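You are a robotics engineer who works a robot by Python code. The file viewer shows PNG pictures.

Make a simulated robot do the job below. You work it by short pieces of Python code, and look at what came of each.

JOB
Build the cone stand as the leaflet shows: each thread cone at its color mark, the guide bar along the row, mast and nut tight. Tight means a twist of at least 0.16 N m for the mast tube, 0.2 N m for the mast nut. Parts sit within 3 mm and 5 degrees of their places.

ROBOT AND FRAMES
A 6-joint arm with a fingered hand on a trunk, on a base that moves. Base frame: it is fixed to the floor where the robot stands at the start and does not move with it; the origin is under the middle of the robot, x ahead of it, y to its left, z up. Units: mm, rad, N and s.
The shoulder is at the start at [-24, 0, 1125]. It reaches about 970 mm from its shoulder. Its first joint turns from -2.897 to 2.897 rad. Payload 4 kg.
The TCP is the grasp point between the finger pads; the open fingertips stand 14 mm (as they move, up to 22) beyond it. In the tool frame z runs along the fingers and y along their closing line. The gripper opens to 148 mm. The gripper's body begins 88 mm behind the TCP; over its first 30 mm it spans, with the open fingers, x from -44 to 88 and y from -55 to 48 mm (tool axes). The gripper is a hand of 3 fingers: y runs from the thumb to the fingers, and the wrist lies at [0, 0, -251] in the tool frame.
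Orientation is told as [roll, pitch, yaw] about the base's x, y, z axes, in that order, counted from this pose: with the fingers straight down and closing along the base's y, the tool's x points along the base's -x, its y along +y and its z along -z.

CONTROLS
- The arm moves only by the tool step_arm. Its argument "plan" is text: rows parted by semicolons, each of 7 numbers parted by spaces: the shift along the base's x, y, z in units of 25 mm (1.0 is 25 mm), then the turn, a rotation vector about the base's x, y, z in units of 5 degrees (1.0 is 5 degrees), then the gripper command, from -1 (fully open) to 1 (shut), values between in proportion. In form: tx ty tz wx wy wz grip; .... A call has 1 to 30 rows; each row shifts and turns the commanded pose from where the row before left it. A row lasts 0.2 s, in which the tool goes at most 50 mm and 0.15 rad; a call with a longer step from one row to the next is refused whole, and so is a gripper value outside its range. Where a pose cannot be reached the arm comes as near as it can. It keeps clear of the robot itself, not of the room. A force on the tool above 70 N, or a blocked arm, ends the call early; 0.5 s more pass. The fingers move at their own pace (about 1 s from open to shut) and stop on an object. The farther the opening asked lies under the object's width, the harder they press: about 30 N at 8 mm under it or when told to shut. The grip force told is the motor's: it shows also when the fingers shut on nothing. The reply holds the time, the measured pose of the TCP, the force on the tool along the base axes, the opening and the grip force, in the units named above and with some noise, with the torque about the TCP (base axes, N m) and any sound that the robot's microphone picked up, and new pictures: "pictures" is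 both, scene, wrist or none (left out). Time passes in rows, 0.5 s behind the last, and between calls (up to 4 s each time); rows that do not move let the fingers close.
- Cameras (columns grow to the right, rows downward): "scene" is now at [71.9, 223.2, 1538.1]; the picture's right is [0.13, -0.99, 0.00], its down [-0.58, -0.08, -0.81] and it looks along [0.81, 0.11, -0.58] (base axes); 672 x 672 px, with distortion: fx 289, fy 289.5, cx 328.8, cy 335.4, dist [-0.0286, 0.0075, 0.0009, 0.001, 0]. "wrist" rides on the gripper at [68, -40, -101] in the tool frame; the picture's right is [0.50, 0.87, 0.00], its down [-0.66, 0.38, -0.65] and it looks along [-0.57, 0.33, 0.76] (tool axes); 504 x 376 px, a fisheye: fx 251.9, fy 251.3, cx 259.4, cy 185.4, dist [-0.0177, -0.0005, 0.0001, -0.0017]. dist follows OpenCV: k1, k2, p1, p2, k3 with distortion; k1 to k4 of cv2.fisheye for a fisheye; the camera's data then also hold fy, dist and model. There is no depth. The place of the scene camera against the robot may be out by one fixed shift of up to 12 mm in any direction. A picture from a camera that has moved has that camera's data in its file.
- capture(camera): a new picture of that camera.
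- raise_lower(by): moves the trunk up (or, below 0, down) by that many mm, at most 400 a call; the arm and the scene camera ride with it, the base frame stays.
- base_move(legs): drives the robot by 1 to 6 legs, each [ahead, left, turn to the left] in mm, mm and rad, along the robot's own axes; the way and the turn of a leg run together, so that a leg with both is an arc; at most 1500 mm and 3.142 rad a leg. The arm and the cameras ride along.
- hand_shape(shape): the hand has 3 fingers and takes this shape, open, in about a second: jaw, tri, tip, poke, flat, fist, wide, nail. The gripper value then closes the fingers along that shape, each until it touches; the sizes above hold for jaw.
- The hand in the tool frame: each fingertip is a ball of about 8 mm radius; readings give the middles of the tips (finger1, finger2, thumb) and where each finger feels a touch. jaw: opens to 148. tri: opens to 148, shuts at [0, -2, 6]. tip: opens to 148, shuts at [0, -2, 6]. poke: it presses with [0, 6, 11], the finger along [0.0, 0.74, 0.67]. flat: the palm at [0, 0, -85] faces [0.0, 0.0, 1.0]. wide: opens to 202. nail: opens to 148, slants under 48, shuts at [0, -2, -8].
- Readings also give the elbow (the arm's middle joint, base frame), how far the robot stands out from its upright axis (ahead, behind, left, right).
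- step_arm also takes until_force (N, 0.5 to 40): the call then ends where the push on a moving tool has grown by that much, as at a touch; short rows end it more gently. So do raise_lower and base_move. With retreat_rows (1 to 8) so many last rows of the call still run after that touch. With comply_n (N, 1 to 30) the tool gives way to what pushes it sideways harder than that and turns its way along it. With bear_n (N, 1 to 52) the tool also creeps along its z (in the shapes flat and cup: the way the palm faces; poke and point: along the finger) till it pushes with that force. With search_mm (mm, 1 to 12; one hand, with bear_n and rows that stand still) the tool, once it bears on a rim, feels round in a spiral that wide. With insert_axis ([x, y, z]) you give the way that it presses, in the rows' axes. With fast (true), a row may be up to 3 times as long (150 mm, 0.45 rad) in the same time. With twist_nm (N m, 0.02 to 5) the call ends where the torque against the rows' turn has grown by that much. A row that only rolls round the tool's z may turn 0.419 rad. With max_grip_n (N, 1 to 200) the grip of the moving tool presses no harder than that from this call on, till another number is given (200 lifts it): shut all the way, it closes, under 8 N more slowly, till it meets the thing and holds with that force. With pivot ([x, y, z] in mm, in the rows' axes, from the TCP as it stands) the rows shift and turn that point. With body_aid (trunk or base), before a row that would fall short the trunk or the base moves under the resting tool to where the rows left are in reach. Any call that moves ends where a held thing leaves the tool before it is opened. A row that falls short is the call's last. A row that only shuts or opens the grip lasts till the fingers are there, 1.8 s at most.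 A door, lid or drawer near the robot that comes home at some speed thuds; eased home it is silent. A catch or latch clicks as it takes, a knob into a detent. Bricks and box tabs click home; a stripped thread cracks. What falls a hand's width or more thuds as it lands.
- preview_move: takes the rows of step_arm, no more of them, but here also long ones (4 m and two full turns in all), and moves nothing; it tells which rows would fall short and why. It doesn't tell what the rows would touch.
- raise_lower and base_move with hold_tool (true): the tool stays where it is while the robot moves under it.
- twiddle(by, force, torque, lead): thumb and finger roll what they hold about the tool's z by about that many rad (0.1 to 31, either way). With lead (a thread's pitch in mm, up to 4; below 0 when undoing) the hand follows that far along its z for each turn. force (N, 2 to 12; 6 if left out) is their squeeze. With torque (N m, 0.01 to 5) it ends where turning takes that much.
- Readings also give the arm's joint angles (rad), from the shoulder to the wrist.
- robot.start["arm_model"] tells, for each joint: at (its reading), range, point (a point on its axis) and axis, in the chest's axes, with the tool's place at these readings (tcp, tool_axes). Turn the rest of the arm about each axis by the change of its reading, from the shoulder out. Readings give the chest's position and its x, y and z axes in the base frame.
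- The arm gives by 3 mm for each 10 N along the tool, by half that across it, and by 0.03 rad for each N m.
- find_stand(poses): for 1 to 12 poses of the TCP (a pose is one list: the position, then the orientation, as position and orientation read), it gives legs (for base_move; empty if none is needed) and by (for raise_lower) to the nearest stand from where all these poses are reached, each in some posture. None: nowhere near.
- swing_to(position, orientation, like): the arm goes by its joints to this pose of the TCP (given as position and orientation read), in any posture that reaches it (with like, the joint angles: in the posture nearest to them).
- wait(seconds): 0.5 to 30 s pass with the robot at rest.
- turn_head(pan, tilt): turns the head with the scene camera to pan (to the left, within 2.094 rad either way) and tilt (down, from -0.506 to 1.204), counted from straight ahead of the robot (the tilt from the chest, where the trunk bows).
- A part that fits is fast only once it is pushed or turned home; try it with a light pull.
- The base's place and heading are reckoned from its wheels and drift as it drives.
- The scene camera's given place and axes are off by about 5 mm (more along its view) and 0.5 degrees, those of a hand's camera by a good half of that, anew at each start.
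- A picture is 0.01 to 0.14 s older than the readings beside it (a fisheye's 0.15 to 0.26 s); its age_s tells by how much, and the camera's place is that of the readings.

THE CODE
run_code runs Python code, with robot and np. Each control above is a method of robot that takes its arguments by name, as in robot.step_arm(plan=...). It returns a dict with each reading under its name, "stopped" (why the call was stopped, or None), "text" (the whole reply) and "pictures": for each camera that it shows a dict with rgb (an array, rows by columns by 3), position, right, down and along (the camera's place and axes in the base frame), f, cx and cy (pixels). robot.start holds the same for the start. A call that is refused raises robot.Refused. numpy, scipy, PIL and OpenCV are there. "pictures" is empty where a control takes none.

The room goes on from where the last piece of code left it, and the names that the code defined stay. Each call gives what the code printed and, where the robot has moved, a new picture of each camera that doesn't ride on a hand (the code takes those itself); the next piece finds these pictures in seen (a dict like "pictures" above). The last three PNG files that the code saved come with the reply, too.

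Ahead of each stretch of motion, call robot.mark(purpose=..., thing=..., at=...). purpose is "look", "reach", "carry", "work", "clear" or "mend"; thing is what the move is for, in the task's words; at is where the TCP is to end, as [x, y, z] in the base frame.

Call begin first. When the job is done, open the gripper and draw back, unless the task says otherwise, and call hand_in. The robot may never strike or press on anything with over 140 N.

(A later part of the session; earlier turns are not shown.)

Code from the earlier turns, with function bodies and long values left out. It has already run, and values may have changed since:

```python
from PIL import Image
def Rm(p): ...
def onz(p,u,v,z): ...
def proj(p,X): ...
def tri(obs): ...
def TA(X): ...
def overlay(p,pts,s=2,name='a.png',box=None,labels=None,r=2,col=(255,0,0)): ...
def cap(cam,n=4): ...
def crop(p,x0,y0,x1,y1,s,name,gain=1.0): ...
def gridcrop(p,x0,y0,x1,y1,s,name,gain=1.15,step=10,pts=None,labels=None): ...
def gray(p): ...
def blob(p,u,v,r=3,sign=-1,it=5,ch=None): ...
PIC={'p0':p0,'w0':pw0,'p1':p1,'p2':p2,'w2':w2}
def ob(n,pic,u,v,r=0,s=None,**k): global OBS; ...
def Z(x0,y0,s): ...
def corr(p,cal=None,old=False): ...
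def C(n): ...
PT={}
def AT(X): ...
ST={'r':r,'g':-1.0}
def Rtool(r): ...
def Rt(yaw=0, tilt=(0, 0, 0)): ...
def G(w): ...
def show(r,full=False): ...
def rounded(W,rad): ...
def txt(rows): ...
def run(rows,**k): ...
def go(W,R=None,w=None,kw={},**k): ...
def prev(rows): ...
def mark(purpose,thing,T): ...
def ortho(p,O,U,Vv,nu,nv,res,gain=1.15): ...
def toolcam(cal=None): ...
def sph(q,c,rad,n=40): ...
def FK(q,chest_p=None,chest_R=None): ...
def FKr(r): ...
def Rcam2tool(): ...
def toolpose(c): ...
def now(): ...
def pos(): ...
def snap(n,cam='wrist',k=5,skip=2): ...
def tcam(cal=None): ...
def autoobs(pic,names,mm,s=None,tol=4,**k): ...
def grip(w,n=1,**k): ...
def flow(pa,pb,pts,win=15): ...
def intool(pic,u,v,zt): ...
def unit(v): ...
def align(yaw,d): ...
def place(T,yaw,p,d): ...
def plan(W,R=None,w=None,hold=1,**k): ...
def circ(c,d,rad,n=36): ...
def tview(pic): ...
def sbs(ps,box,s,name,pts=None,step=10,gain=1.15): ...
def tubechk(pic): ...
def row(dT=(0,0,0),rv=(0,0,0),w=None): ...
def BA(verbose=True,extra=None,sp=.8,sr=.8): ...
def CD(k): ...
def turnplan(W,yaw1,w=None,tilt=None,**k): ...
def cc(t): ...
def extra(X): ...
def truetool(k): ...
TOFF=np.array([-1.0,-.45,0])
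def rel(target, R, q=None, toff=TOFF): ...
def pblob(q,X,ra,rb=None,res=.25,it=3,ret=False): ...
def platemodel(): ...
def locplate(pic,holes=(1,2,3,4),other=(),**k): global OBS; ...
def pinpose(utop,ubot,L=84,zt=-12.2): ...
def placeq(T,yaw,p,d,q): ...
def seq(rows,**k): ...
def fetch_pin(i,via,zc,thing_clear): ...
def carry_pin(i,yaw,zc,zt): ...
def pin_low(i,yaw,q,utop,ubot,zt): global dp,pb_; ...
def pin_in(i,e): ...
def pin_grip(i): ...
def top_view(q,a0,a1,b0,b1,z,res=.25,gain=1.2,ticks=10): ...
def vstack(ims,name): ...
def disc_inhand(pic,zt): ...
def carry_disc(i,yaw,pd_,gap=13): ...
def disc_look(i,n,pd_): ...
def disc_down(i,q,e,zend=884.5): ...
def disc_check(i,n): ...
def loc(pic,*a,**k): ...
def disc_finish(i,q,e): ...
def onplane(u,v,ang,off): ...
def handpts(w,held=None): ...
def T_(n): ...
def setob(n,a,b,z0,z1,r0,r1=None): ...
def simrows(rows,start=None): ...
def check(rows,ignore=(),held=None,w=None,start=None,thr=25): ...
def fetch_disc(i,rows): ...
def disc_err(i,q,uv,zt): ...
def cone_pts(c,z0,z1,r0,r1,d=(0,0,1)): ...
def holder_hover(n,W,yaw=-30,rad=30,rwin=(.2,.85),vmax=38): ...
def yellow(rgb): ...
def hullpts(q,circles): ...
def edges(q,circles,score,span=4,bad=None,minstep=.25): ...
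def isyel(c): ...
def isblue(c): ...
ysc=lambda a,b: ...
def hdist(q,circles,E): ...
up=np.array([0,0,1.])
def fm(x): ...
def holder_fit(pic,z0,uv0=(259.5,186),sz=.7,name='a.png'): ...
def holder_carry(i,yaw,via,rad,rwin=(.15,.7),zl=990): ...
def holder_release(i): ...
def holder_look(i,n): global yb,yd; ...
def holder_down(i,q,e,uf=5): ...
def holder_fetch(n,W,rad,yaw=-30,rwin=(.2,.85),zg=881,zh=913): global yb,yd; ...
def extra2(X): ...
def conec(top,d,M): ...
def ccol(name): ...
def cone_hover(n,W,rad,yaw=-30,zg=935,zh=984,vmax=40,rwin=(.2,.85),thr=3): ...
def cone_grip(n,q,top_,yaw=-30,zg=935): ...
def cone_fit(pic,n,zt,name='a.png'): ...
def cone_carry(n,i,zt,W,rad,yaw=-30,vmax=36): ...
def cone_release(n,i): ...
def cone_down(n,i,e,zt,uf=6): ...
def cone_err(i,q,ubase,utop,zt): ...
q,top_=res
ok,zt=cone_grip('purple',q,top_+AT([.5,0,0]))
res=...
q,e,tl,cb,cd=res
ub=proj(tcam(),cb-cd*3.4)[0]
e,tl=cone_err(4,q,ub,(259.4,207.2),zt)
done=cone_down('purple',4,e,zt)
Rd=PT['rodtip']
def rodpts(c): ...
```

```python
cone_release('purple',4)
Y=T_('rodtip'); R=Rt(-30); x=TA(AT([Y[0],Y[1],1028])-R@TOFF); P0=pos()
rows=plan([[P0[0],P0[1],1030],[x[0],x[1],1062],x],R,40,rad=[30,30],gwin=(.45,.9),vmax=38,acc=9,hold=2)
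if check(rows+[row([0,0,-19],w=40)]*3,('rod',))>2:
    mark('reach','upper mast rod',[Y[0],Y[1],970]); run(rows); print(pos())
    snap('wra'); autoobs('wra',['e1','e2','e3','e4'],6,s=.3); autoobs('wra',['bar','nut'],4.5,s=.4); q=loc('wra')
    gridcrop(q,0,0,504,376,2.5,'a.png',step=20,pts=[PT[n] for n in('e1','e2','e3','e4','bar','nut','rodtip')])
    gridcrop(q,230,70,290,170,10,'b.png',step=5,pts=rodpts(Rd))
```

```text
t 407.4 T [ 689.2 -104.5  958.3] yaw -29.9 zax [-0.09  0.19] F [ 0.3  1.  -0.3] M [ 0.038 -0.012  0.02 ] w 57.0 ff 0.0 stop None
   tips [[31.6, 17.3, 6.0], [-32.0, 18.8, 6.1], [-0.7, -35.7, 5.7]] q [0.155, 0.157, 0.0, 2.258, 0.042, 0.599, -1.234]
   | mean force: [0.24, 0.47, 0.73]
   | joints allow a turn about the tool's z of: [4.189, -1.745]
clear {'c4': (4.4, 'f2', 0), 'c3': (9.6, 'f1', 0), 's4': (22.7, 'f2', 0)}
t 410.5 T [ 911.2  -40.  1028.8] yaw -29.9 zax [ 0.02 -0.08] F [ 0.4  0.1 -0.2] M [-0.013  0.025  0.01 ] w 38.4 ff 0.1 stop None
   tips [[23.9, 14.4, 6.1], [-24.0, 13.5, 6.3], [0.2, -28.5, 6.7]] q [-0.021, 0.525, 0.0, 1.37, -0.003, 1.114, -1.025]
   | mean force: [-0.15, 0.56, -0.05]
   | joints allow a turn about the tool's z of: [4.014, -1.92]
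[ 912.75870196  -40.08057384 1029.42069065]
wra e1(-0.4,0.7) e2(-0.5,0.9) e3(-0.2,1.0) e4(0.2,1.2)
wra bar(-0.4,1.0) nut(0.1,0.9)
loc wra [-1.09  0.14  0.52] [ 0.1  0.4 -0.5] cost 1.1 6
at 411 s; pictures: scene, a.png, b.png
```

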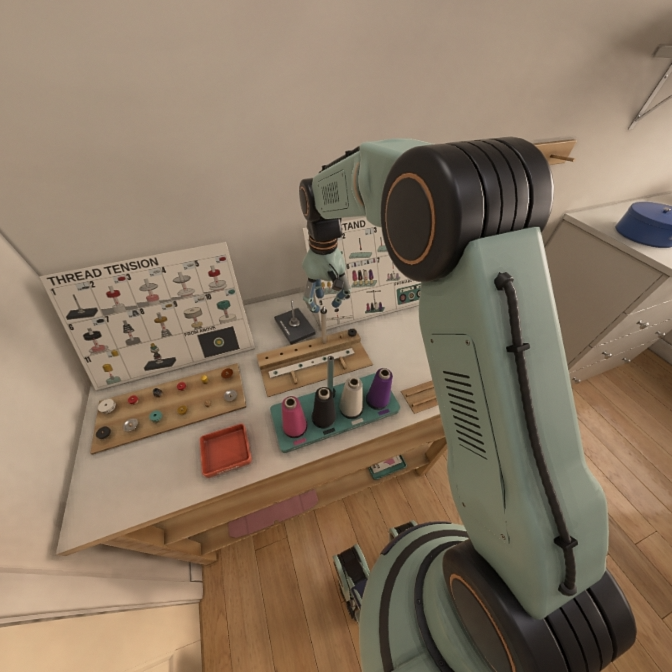

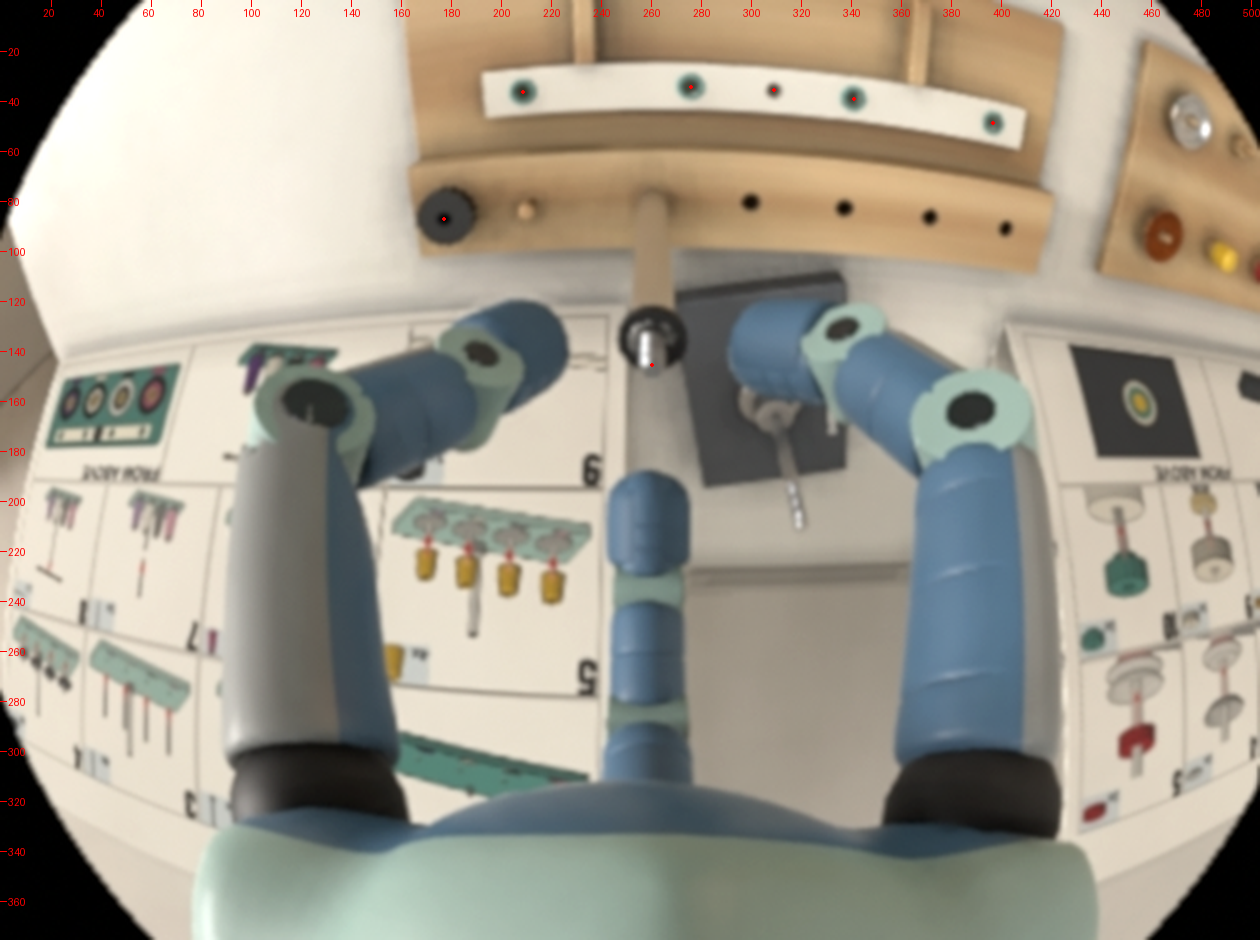

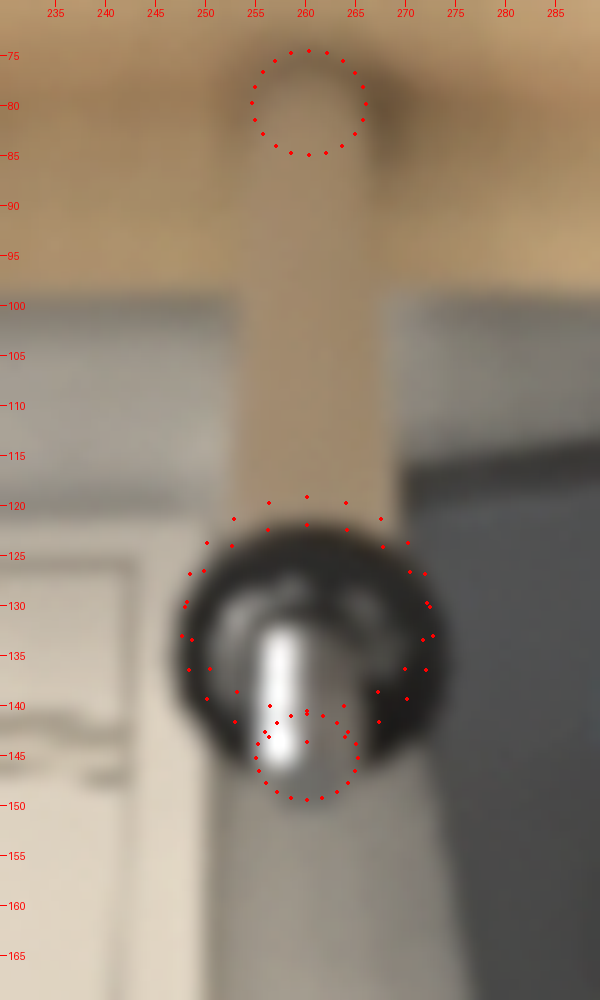

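```python
ob('rodtip','wra',260.3,145.5,s=.4); top_=onz(q,260.3,145.5,1005.5); Y=TA(top_); print(Y)
x=rel([Y[0],Y[1],970],R,q); run(plan([x],R,36,vmax=22,acc=7,hold=1)); print(pos())
r=grip(0,2,max_grip_n=200)
snap('wrb'); autoobs('wrb',['e1','e2','e3','e4'],6,s=.3); autoobs('wrb',['bar','nut'],4.5,s=.4); q=loc('wrb'); print(TA(q['tool'][0]),cc(r['fingertips']))
sbs([q,q],[(235,85,285,145),(235,185,285,245)],12,'a.png',sum([circ([top_[0],top_[1],z_],up,r_,20) for z_,r_ in ((870,6),(990,8.6),(992.5,8.6),(1005.5,3))],[]),5,1.3)
```

```text
[ 911.33663638  -40.19712936 1005.5       ]
t 412.0 T [908.9 -38.  968.9] yaw -29.9 zax [ 0.02 -0.08] F [ 0.3 -0.2  0.7] M [-0.     0.032 -0.01 ] w 35.7 ff 0.1 stop None
   tips [[22.1, 12.5, 6.1], [-21.9, 12.7, 6.7], [0.2, -25.9, 5.5]] q [-0.023, 0.59, 0.0, 1.442, -0.005, 0.977, -1.021]
   | joints allow a turn about the tool's z of: [4.014, -1.92]
[909.44092552 -38.03785223 968.34323992]
t 413.8 T [908.8 -38.2 968.4] yaw -29.9 zax [ 0.1  -0.06] F [ 1.3 -0.6 -0.8] M [-0.006 -0.019  0.   ] w 7.8 ff 21.0 stop None
   tips [[8.5, 3.7, 5.6], [-10.4, 7.5, 6.0], [-0.5, -10.0, 5.2]] q [-0.023, 0.59, 0.0, 1.442, -0.005, 0.976, -1.021]
   | mean force: [-0.06, -0.03, 0.02]
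   | touch: [[3.9, 2.9, 5.4], [-7.1, 3.7, 6.4], [-0.2, -5.1, 4.8]]
   | joints allow a turn about the tool's z of: [4.014, -1.92]
wrb e1(-0.1,-0.9) e2(-0.3,-0.9) e3(-0.0,-0.8) e4(0.4,-0.8)
wrb bar(-0.3,-0.9) nut(0.2,-1.1)
loc wrb [ 0.58 -0.    0.82] [-0.2 -0.2 -0.3] cost 1.0 6
[910.04494991 -38.2769361  968.73265451] (array([-1.92647801,  0.74330672]), np.float64(10.8375956229944))
at 414 s; pictures: scene, a.png
```

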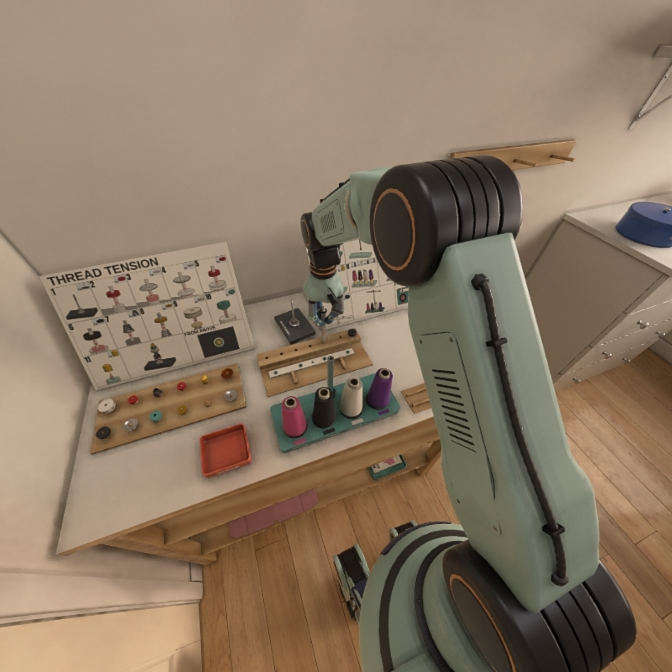

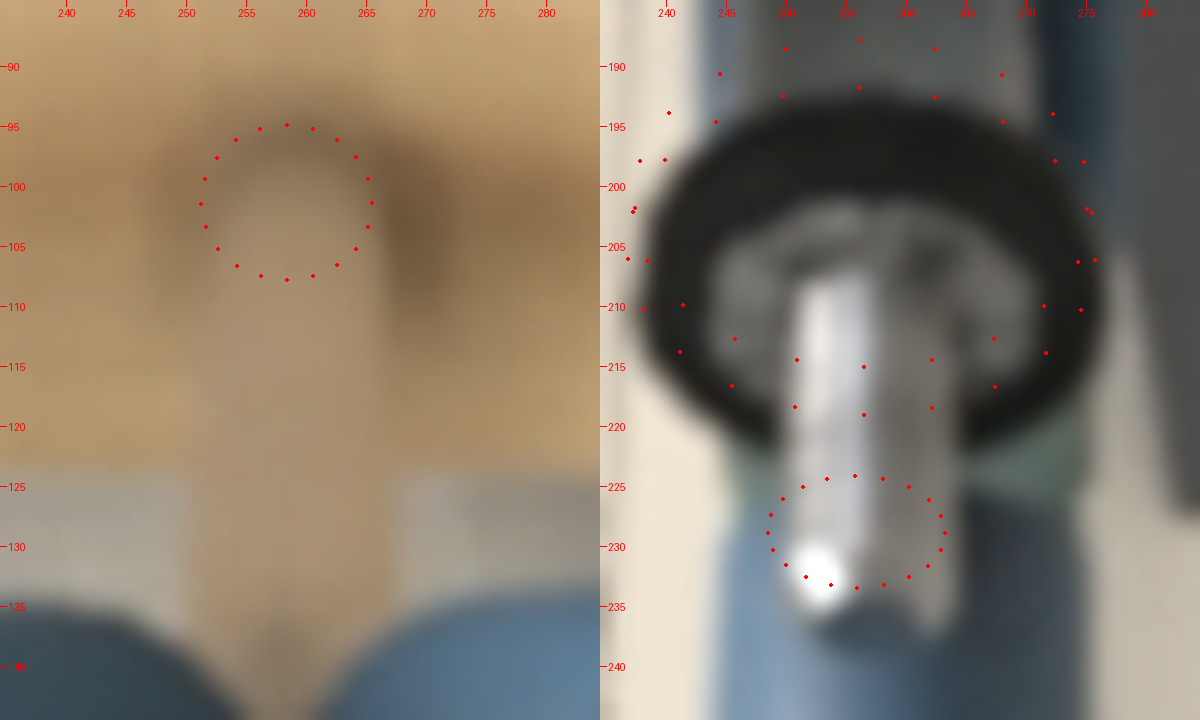

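```python
zr=TA(q['tool'][0])[2]; zrt=zr-1005.5
M=T_('mtop'); xe,Re=place([M[0],M[1],M[2]+22],-30,[-1,0,zr-870+13],[0,0,1]); P0=pos(); print(xe)
mark('carry','upper mast rod',[M[0],M[1],1118])
go([[P0[0],P0[1],1120],[xe[0],xe[1],1172],xe],Re,rad=[70,18],vmax=36,acc=8,hold=2)
snap('wrc'); snap('prc','scene'); q=locplate('wrc',(),other=('e1','e2','e3','e4')); print(pos())
xt,Rt_=q['tool']; mp=circ(PT['mtop'],up,6.8,24)+circ(PT['mtop'],up,3.3,12)
sbs([q,q],[(235,70,285,140),(235,185,285,245)],12,'a.png',mp,5,1.3)
gridcrop(C('prc'),305,290,365,375,12,'b.png',1.2,5,mp+[xt+Rt_@np.array([-1,0,z_]) for z_ in (0,98.7,111.7)])
gridcrop(q,0,0,504,376,2,'c.png',step=20,pts=mp)
```

```text
[ 743.53945493    2.4849538  1152.50110537]
t 417.1 T [ 744.7    2.9 1152.3] yaw -29.9 zax [ 0.02 -0.08] F [ 0.   0.4 -0.2] M [ 0.006 -0.013  0.   ] w 7.7 ff 21.1 stop None
   tips [[6.2, 5.2, 4.9], [-11.4, 6.1, 6.3], [-0.5, -10.0, 5.2]] q [-0.141, -0.002, 0.0, 1.81, -0.021, 1.203, -0.899]
   | mean force: [-0.29, 0.3, -0.15]
   | touch: [[3.1, 2.4, 4.9], [-8.4, 3.1, 5.6], [-2.8, -6.2, 5.0]]
   | joints allow a turn about the tool's z of: [3.84, -2.094]
wrc 
wrc e1(-0.2,-0.3) e2(-0.2,-0.3) e3(-0.2,-0.3) e4(-0.2,-0.2)
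loc wrc [0.33 0.25 0.13] [ 0.2 -0.3  0.1] cost 0.1 4
[ 744.29519156    1.55345388 1152.89448211]
at 417 s; pictures: scene, a.png, b.png, c.png
```

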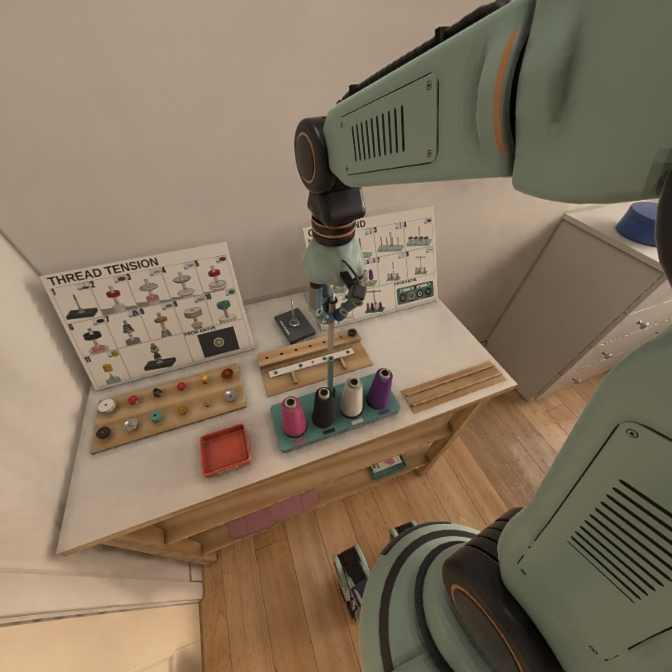

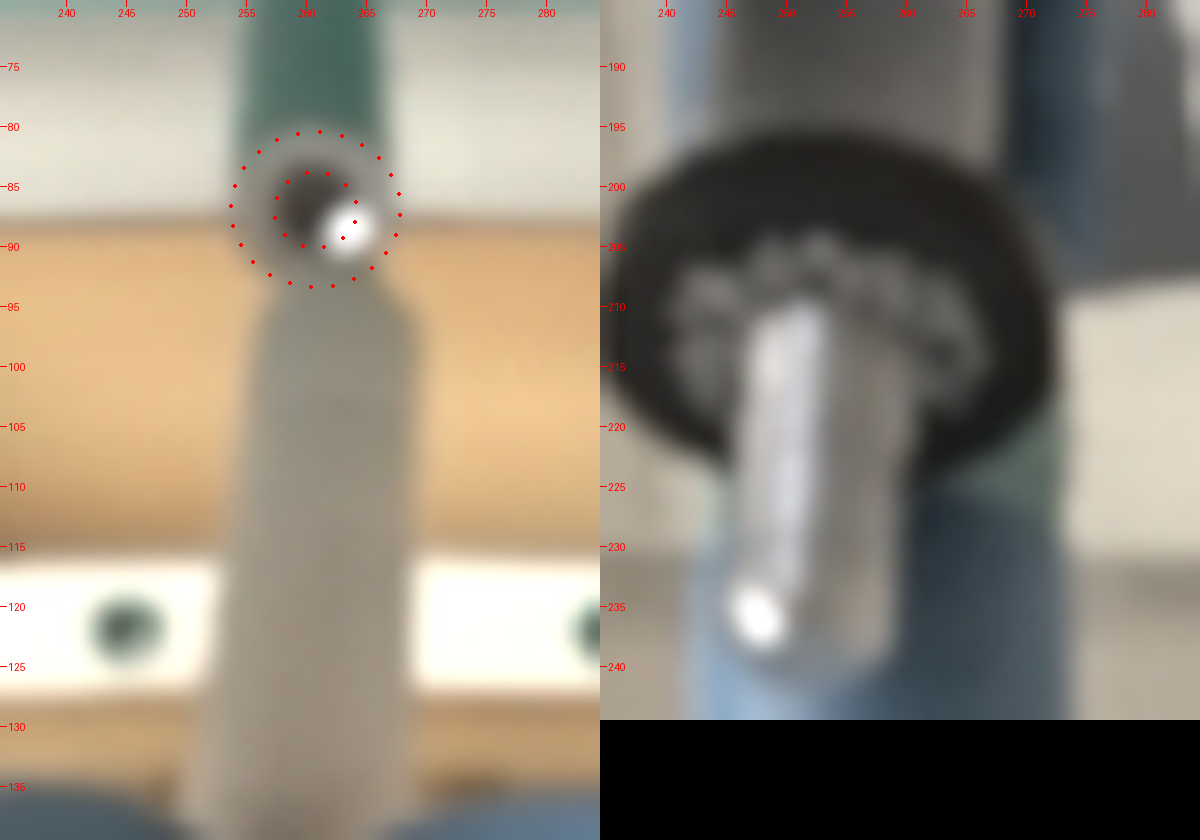

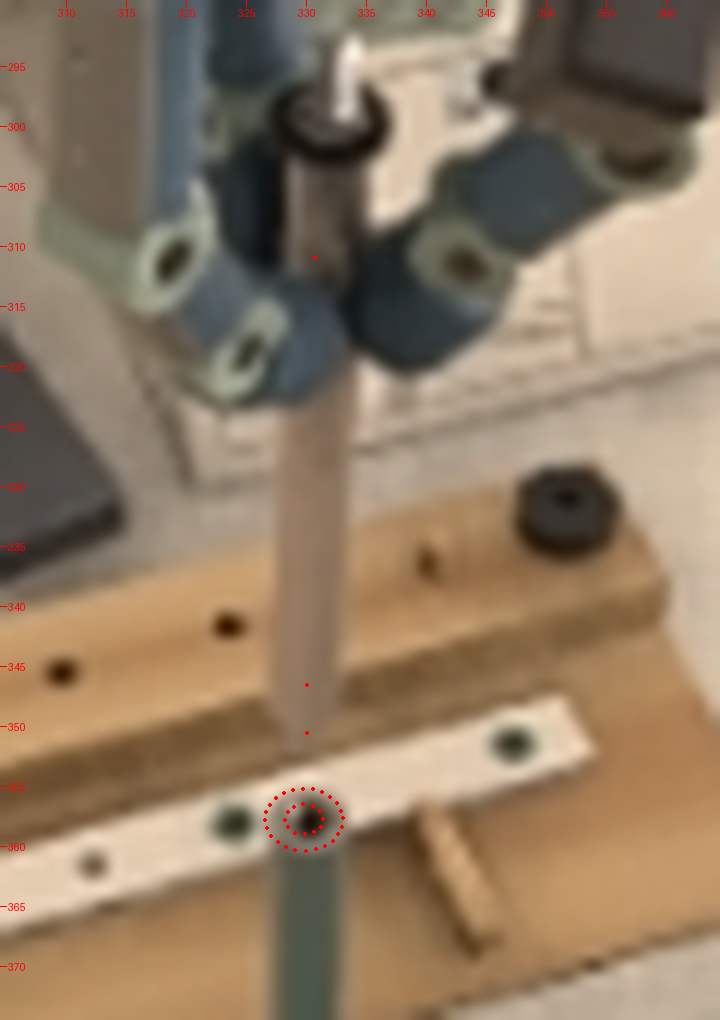

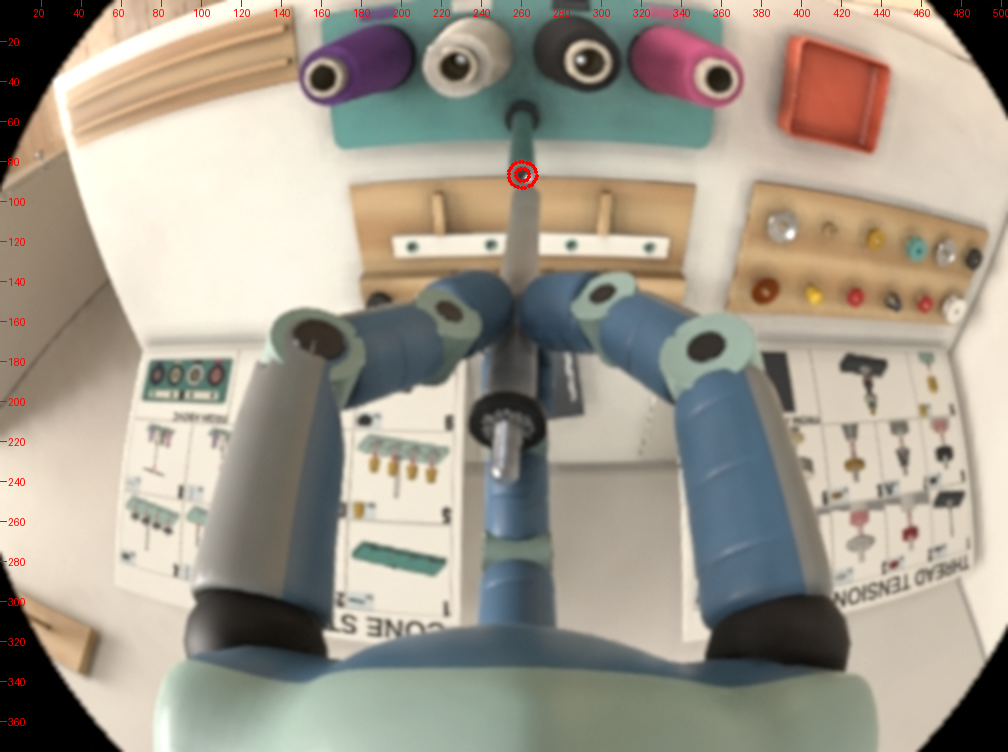

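```python
def rod_axis(utop,ush):
    t_=intool(None,*utop,zrt); s_=intool(None,*ush,zrt+135.3); d=unit(s_-t_); print('top',t_.round(1),'shoulder',s_.round(1),'tilt',np.degrees(d[:2]).round(1),'at tips',(t_+d*(5.5-t_[2])).round(1)); return t_,s_,d
def rod_over(q,t_,s_,d,name='a.png'):
    xt,Rt_=q['tool']
    pts=[xt+Rt_@p_ for p_ in circ(s_,d,6,24)+circ(s_+d*12,d,3,12)+circ(t_,d,3,12)+circ(t_+d*13,d,8.6,24)]+circ(PT['mtop'],up,6.8,16)
    a=dict(q); a['rgb']=np.clip((q['rgb'].astype(float)-70)*1.9,0,255).astype(np.uint8)
    sbs([a,a,q],[(248,75,278,115),(248,75,278,115),(232,190,277,245)],14,name,([],pts,pts),5,1.15)
t_,s_,dr=rod_axis((251.8,238.2),(262.9,99.6)); print(cc(ST['r']['fingertips']))
rod_over(q,t_,s_,dr)
```

```text
top [ -8.5   0.6 -36.8] shoulder [ 1.5  1.3 98.5] tilt [4.2 0.3] at tips [-5.4  0.8  5.4]
(array([-2.88243648,  0.12679766]), np.float64(10.403270372884945))
at 417 s; pictures: a.png
```

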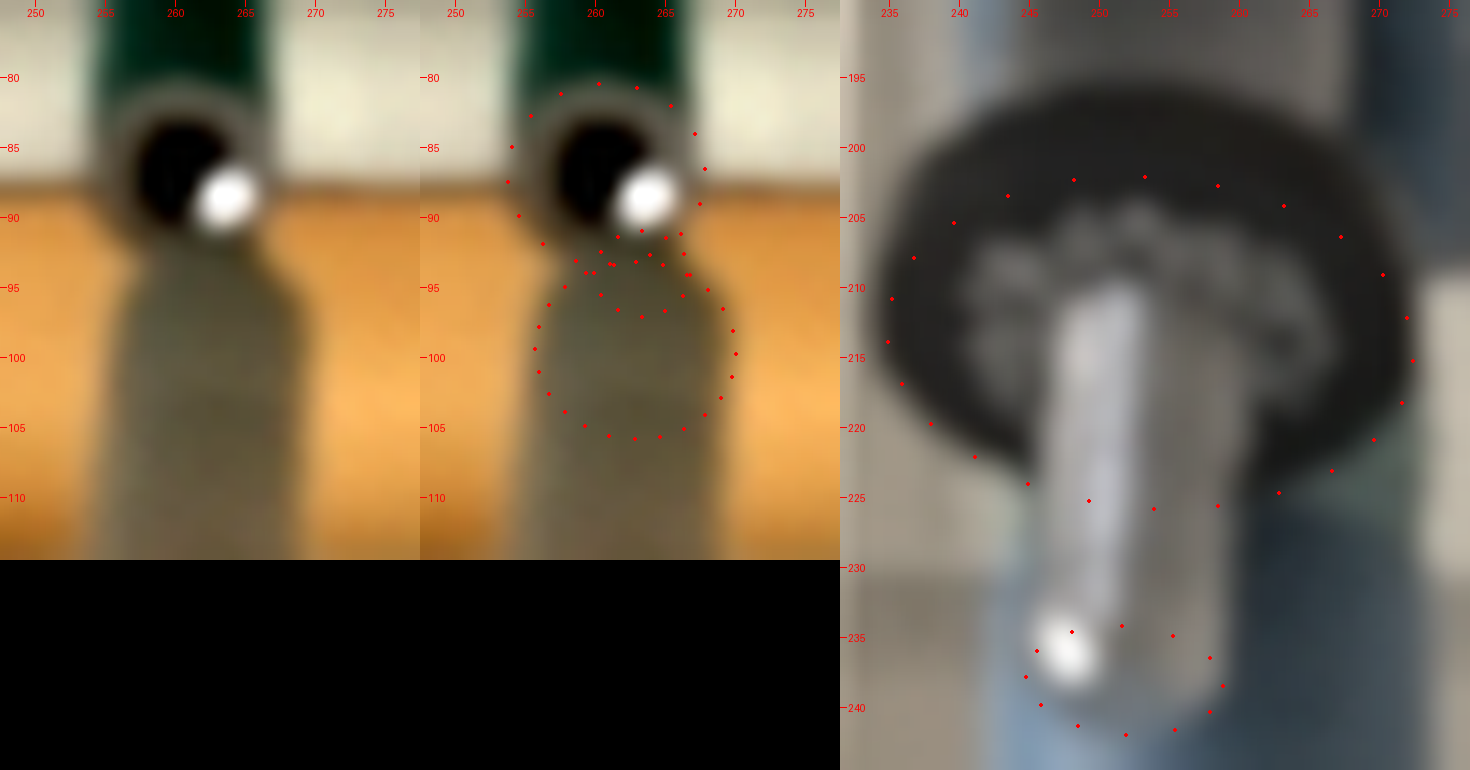

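```python
import inspect
print(pos(), t_, s_, dr, q.keys())
```

```text
[ 744.29519156    1.55345388 1152.89448211] [ -8.46379489   0.61003364 -36.76734549] [ 1.4892411   1.28965918 98.53265451] [0.07336356 0.0050095  0.99729268] dict_keys(['position', 'right', 'down', 'along', 'f', 'cx', 'cy', 'fy', 'dist', 'model', 'age_s', 'rgb', 'spread', 'r', 'dx', 'dR', 'o0', 'tool', 'src'])
at 417 s; pictures: none, as the robot has not moved
```

```python
M=T_('mtop'); print(M)
x,R=placeq([M[0],M[1],M[2]+4],-30,s_+dr*12,dr,q)
print(x, pos())
mark('carry','upper mast rod',[x[0],x[1],1117.5])
r=go([x],R,hold=2,vmax=60)
snap('wrd'); q=locplate('wrd',(),other=('e1','e2','e3','e4'))
xt,Rt_=q['tool']; print('spigot end',TA(xt+Rt_@(s_+dr*12)).round(1),'axis',TA(Rt_@dr).round(3))
rod_over(q,t_,s_,dr)
Image.fromarray(PIC['wrd']['rgb']).resize((1008,752),Image.LANCZOS).save('b.png')
```

```text
[ 744.40548034    1.9849538  1018.76845086]
[ 738.67467175    3.89832324 1133.00296685] [ 744.29519156    1.55345388 1152.89448211]
t 418.6 T [ 738.1    5.1 1132.3] yaw -29.9 zax [ 3.25 -2.4 ] F [-0.4  0.3 -1.2] M [-0.022 -0.003  0.03 ] w 7.0 ff 21.1 stop None
   tips [[6.2, 5.2, 4.9], [-11.4, 6.1, 6.3], [-0.5, -10.0, 5.2]] q [-0.183, -0.031, 0.0, 1.908, -0.087, 1.089, -0.826]
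   | mean force: [0.14, -0.3, -0.76]
   | touch: [[2.7, 3.1, 5.1], [-7.7, 3.4, 6.6], [-1.7, -5.4, 4.9]]
   | joints allow a turn about the tool's z of: [3.84, -2.094]
wrd 
wrd e1(-0.1,0.3) e2(0.0,0.3) e3(0.6,0.3) e4(-0.2,0.5)
loc wrd [-0.4  -0.13 -0.17] [ 0.1  0.3 -0.1] cost 1.2 4
spigot end [ 743.2    2.3 1023.2] axis [-0.005 -0.002 -1.   ]
at 419 s; pictures: scene, a.png, b.png
```

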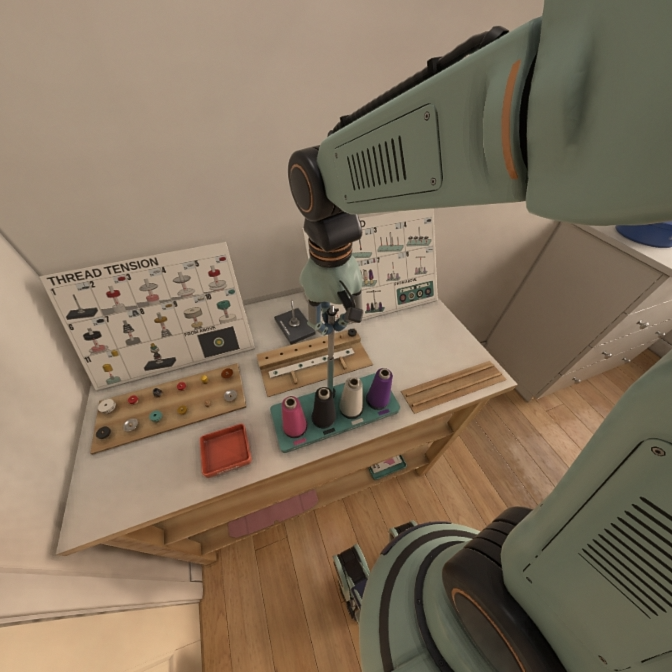

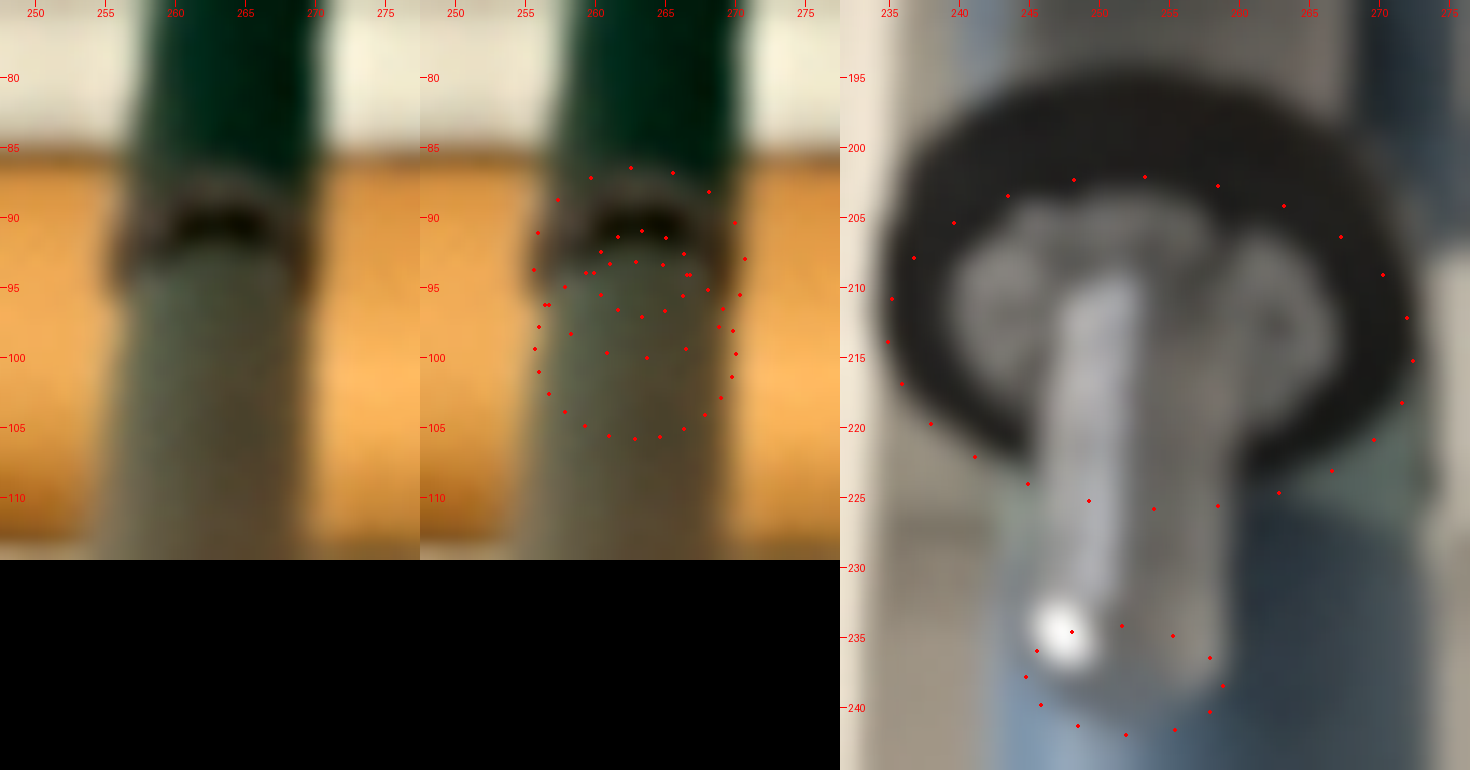

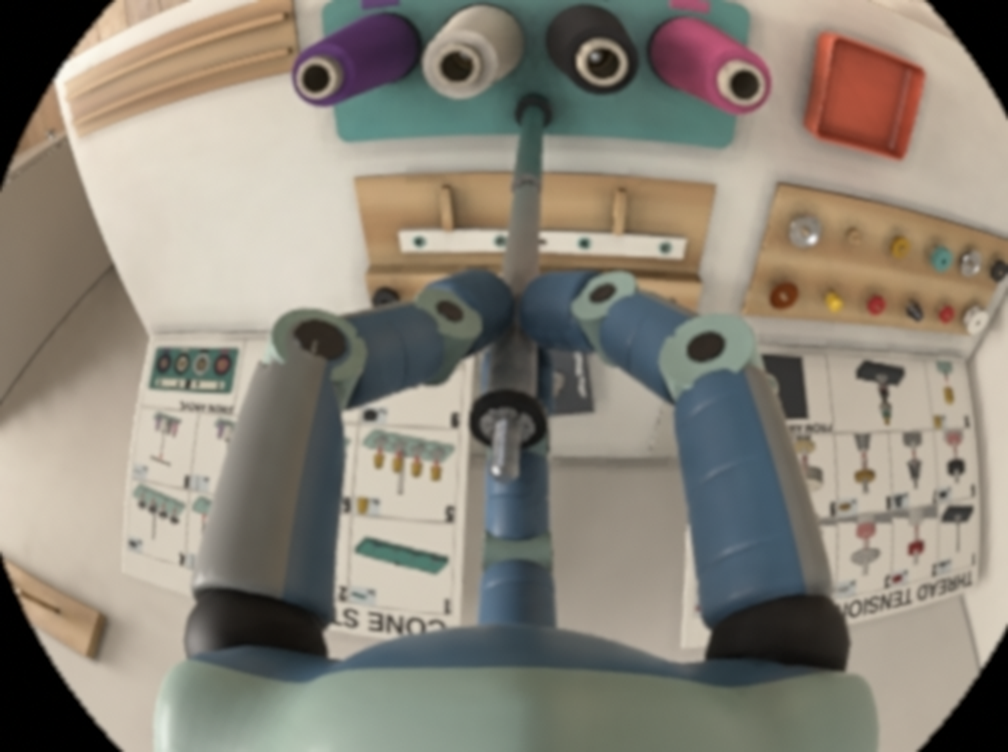

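```python
rows=[row([1.5,-0.3,-1.0])]+[row([0,0,-1.5])]*11
r=run(rows,until_force=5)
print(r.get('sound'), r['text'][-300:])
```

```text
t 420.8 T [ 739.5    3.9 1124.3] yaw -29.9 zax [ 3.25 -2.4 ] F [ 0.1  0.3 -2.3] M [0.003 0.01  0.   ] w 7.4 ff 30.0 stop stopped in row 9: the force on the tool changed by as much as was asked; the commanded pose now lies on the row's line, as far along as the tool got
   tips [[6.2, 5.2, 4.9], [-11.4, 6.1, 6.3], [0.1, -8.5, 4.7]] q [-0.182, -0.023, 0.0, 1.922, -0.087, 1.066, -0.826]
   | touch: [[3.3, 2.6, 5.2], [-8.0, 4.1, 4.3], [-1.7, -4.3, 4.8]]
   | joints allow a turn about the tool's z of: [3.84, -2.094]
   | stopped in row 9: the force on the tool changed by as much as was asked; the commanded pose now lies on the row's line, as far along as the tool got
None osition: [298.9, 39.5, 1129.6]
chest axes: [[0.9435, 0.3038, -0.1324], [-0.3065, 0.9519, 0.0], [0.126, 0.0406, 0.9912]]
head pan, tilt: [-0.351, 0.848]
stopped in row 9: the force on the tool changed by as much as was asked; the commanded pose now lies on the row's line, as far along as the tool got
at 421 s; pictures: scene
```

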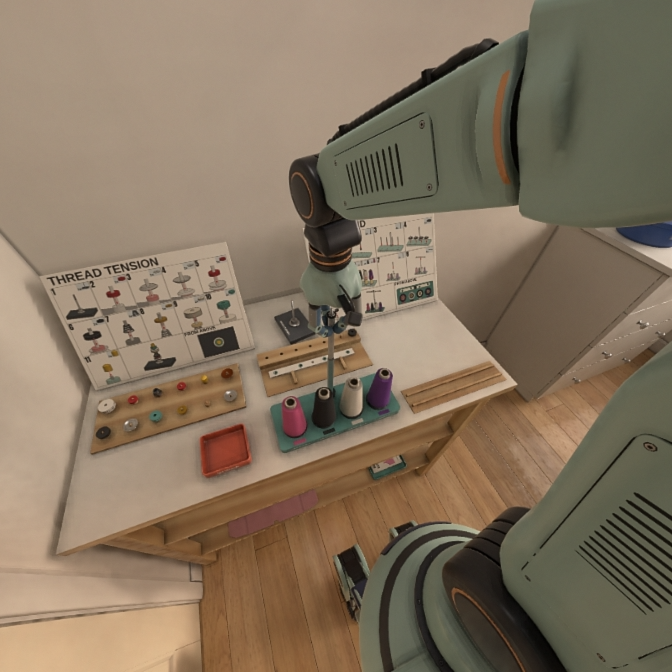

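```python
r=robot.wait(seconds=0.5); show(r)
snap('wre'); q=locplate('wre',(),other=('e1','e2','e3','e4'))
xt,Rt_=q['tool']; print('spigot end',TA(xt+Rt_@(s_+dr*12)).round(1),'axis',TA(Rt_@dr).round(3))
rod_over(q,t_,s_,dr)
Image.fromarray(PIC['wre']['rgb']).resize((1008,752),Image.LANCZOS).save('b.png')
```

```text
t 421.3 T [ 739.5    3.9 1124.3] yaw -29.9 zax [ 3.25 -2.4 ] F [-0.2 -0.9 -3.2] M [-0.003  0.022  0.03 ] w 7.4 ff 30.0 stop None
   tips [[6.2, 5.2, 4.9], [-11.4, 6.1, 6.3], [0.1, -8.5, 4.7]] q [-0.182, -0.023, 0.0, 1.922, -0.087, 1.066, -0.826]
   | mean force: [0.26, 0.43, -2.62]
   | touch: [[3.5, 2.8, 5.2], [-7.7, 4.0, 5.2], [-1.5, -4.7, 5.3]]
wre 
wre e1(-0.4,0.2) e2(-0.4,0.4) e3(-0.0,0.4) e4(-0.1,0.6)
loc wre [-0.63  0.25  0.08] [ 0.3  0.3 -0.2] cost 0.7 4
spigot end [ 744.9    2.  1013.8] axis [-0.004 -0.002 -1.   ]
at 421 s; pictures: scene, a.png, b.png
```

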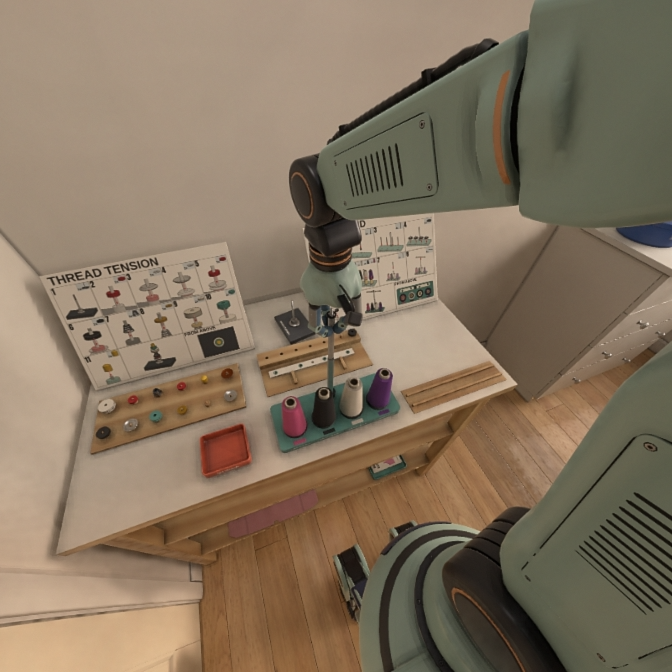

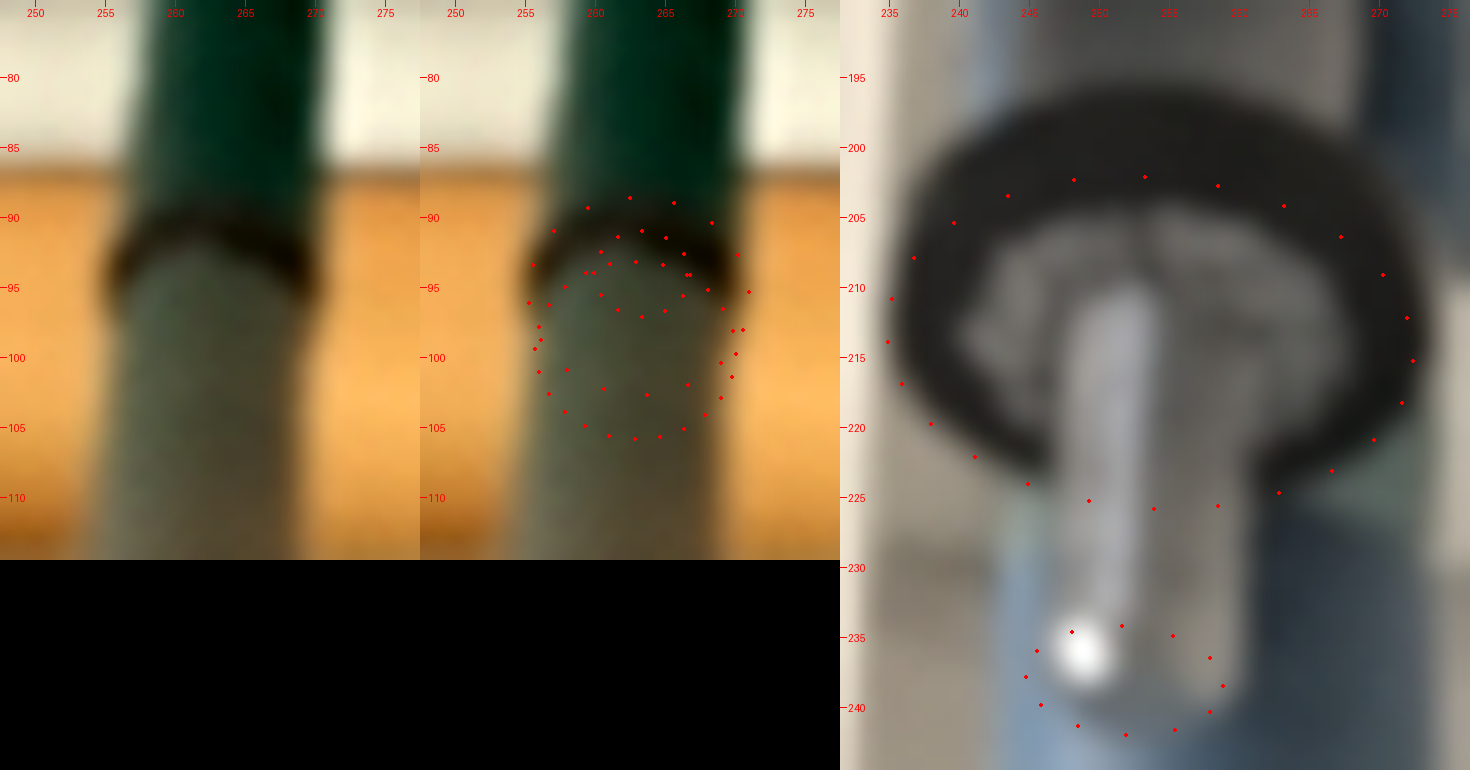

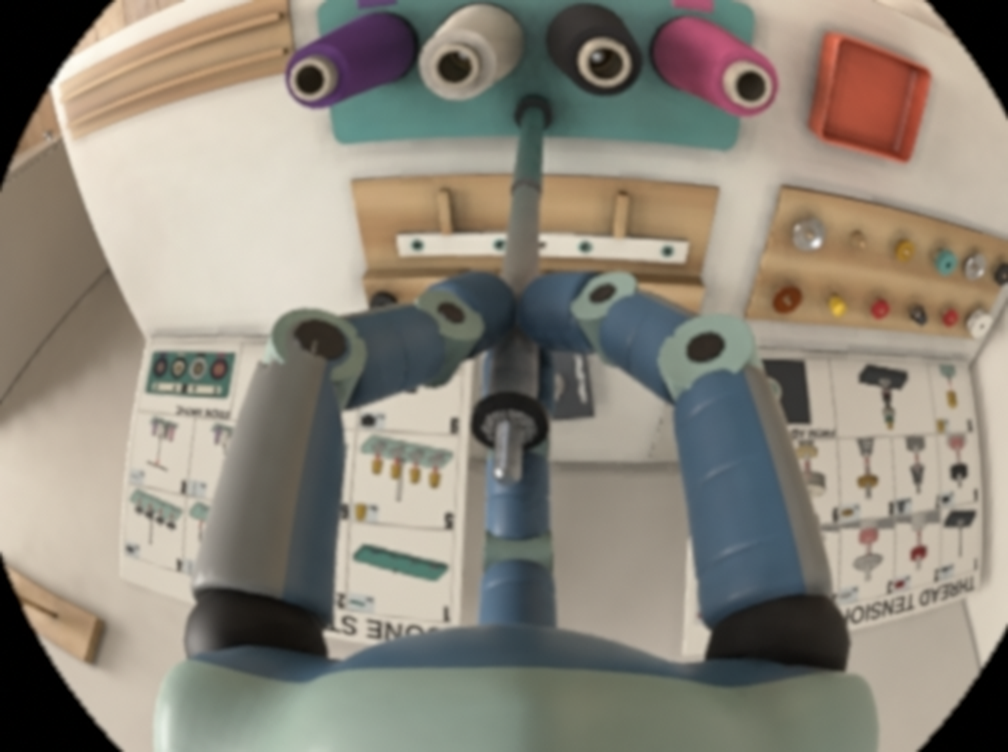

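```python
mark('work','upper mast rod',[739.5,3.9,1116])
r=run([row([0,0,-1.5])]*9,until_force=12)
print([l for l in r['text'].split('\n') if 'sound' in l or 'snap' in l or 'click' in l])
r=robot.wait(seconds=0.5); show(r)
snap('wrf'); q=locplate('wrf',(),other=('e1','e2','e3','e4'))
xt,Rt_=q['tool']; print('spigot end',TA(xt+Rt_@(s_+dr*12)).round(1),'axis',TA(Rt_@dr).round(3))
rod_over(q,t_,s_,dr)
```

```text
t 423.3 T [ 738.8    3.7 1121.5] yaw -29.9 zax [ 3.25 -2.4 ] F [0.3 0.5 0.7] M [0.019 0.026 0.   ] w 7.5 ff 30.2 stop stopped in row 8: the force on the tool changed by as much as was asked; the commanded pose now lies on the row's line, as far along as the tool got
   tips [[6.2, 5.2, 4.9], [-11.3, 6.5, 4.1], [0.1, -8.5, 4.7]] q [-0.178, -0.017, 0.0, 1.927, -0.087, 1.056, -0.829]
   | touch: [[3.3, 3.0, 4.2], [-6.8, 3.3, 5.2], [-0.9, -4.4, 4.7]]
   | joints allow a turn about the tool's z of: [3.84, -2.094]
   | stopped in row 8: the force on the tool changed by as much as was asked; the commanded pose now lies on the row's line, as far along as the tool got
[]
t 423.8 T [ 738.8    3.7 1121.8] yaw -29.9 zax [ 3.25 -2.4 ] F [0.6 0.3 1.3] M [-0.003 -0.01   0.02 ] w 7.4 ff 27.2 stop None
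   tips [[7.5, 5.2, 5.1], [-10.9, 7.8, 6.3], [-0.2, -9.9, 4.7]] q [-0.178, -0.019, 0.0, 1.925, -0.087, 1.058, -0.829]
   | mean force: [0.4, 0.4, 2.07]
   | touch: [[3.6, 3.6, 4.9], [-7.7, 3.3, 4.8], [-1.3, -5.0, 5.1]]
wrf 
wrf e1(-0.4,-0.4) e2(-0.6,-0.5) e3(0.1,-0.5) e4(-0.6,-0.4)
loc wrf [0.49 0.46 0.3 ] [ 0.3 -0.4  0.2] cost 1.3 4
spigot end [ 745.1    1.  1011.1] axis [-0.005 -0.001 -1.   ]
at 424 s; pictures: scene, a.png
```

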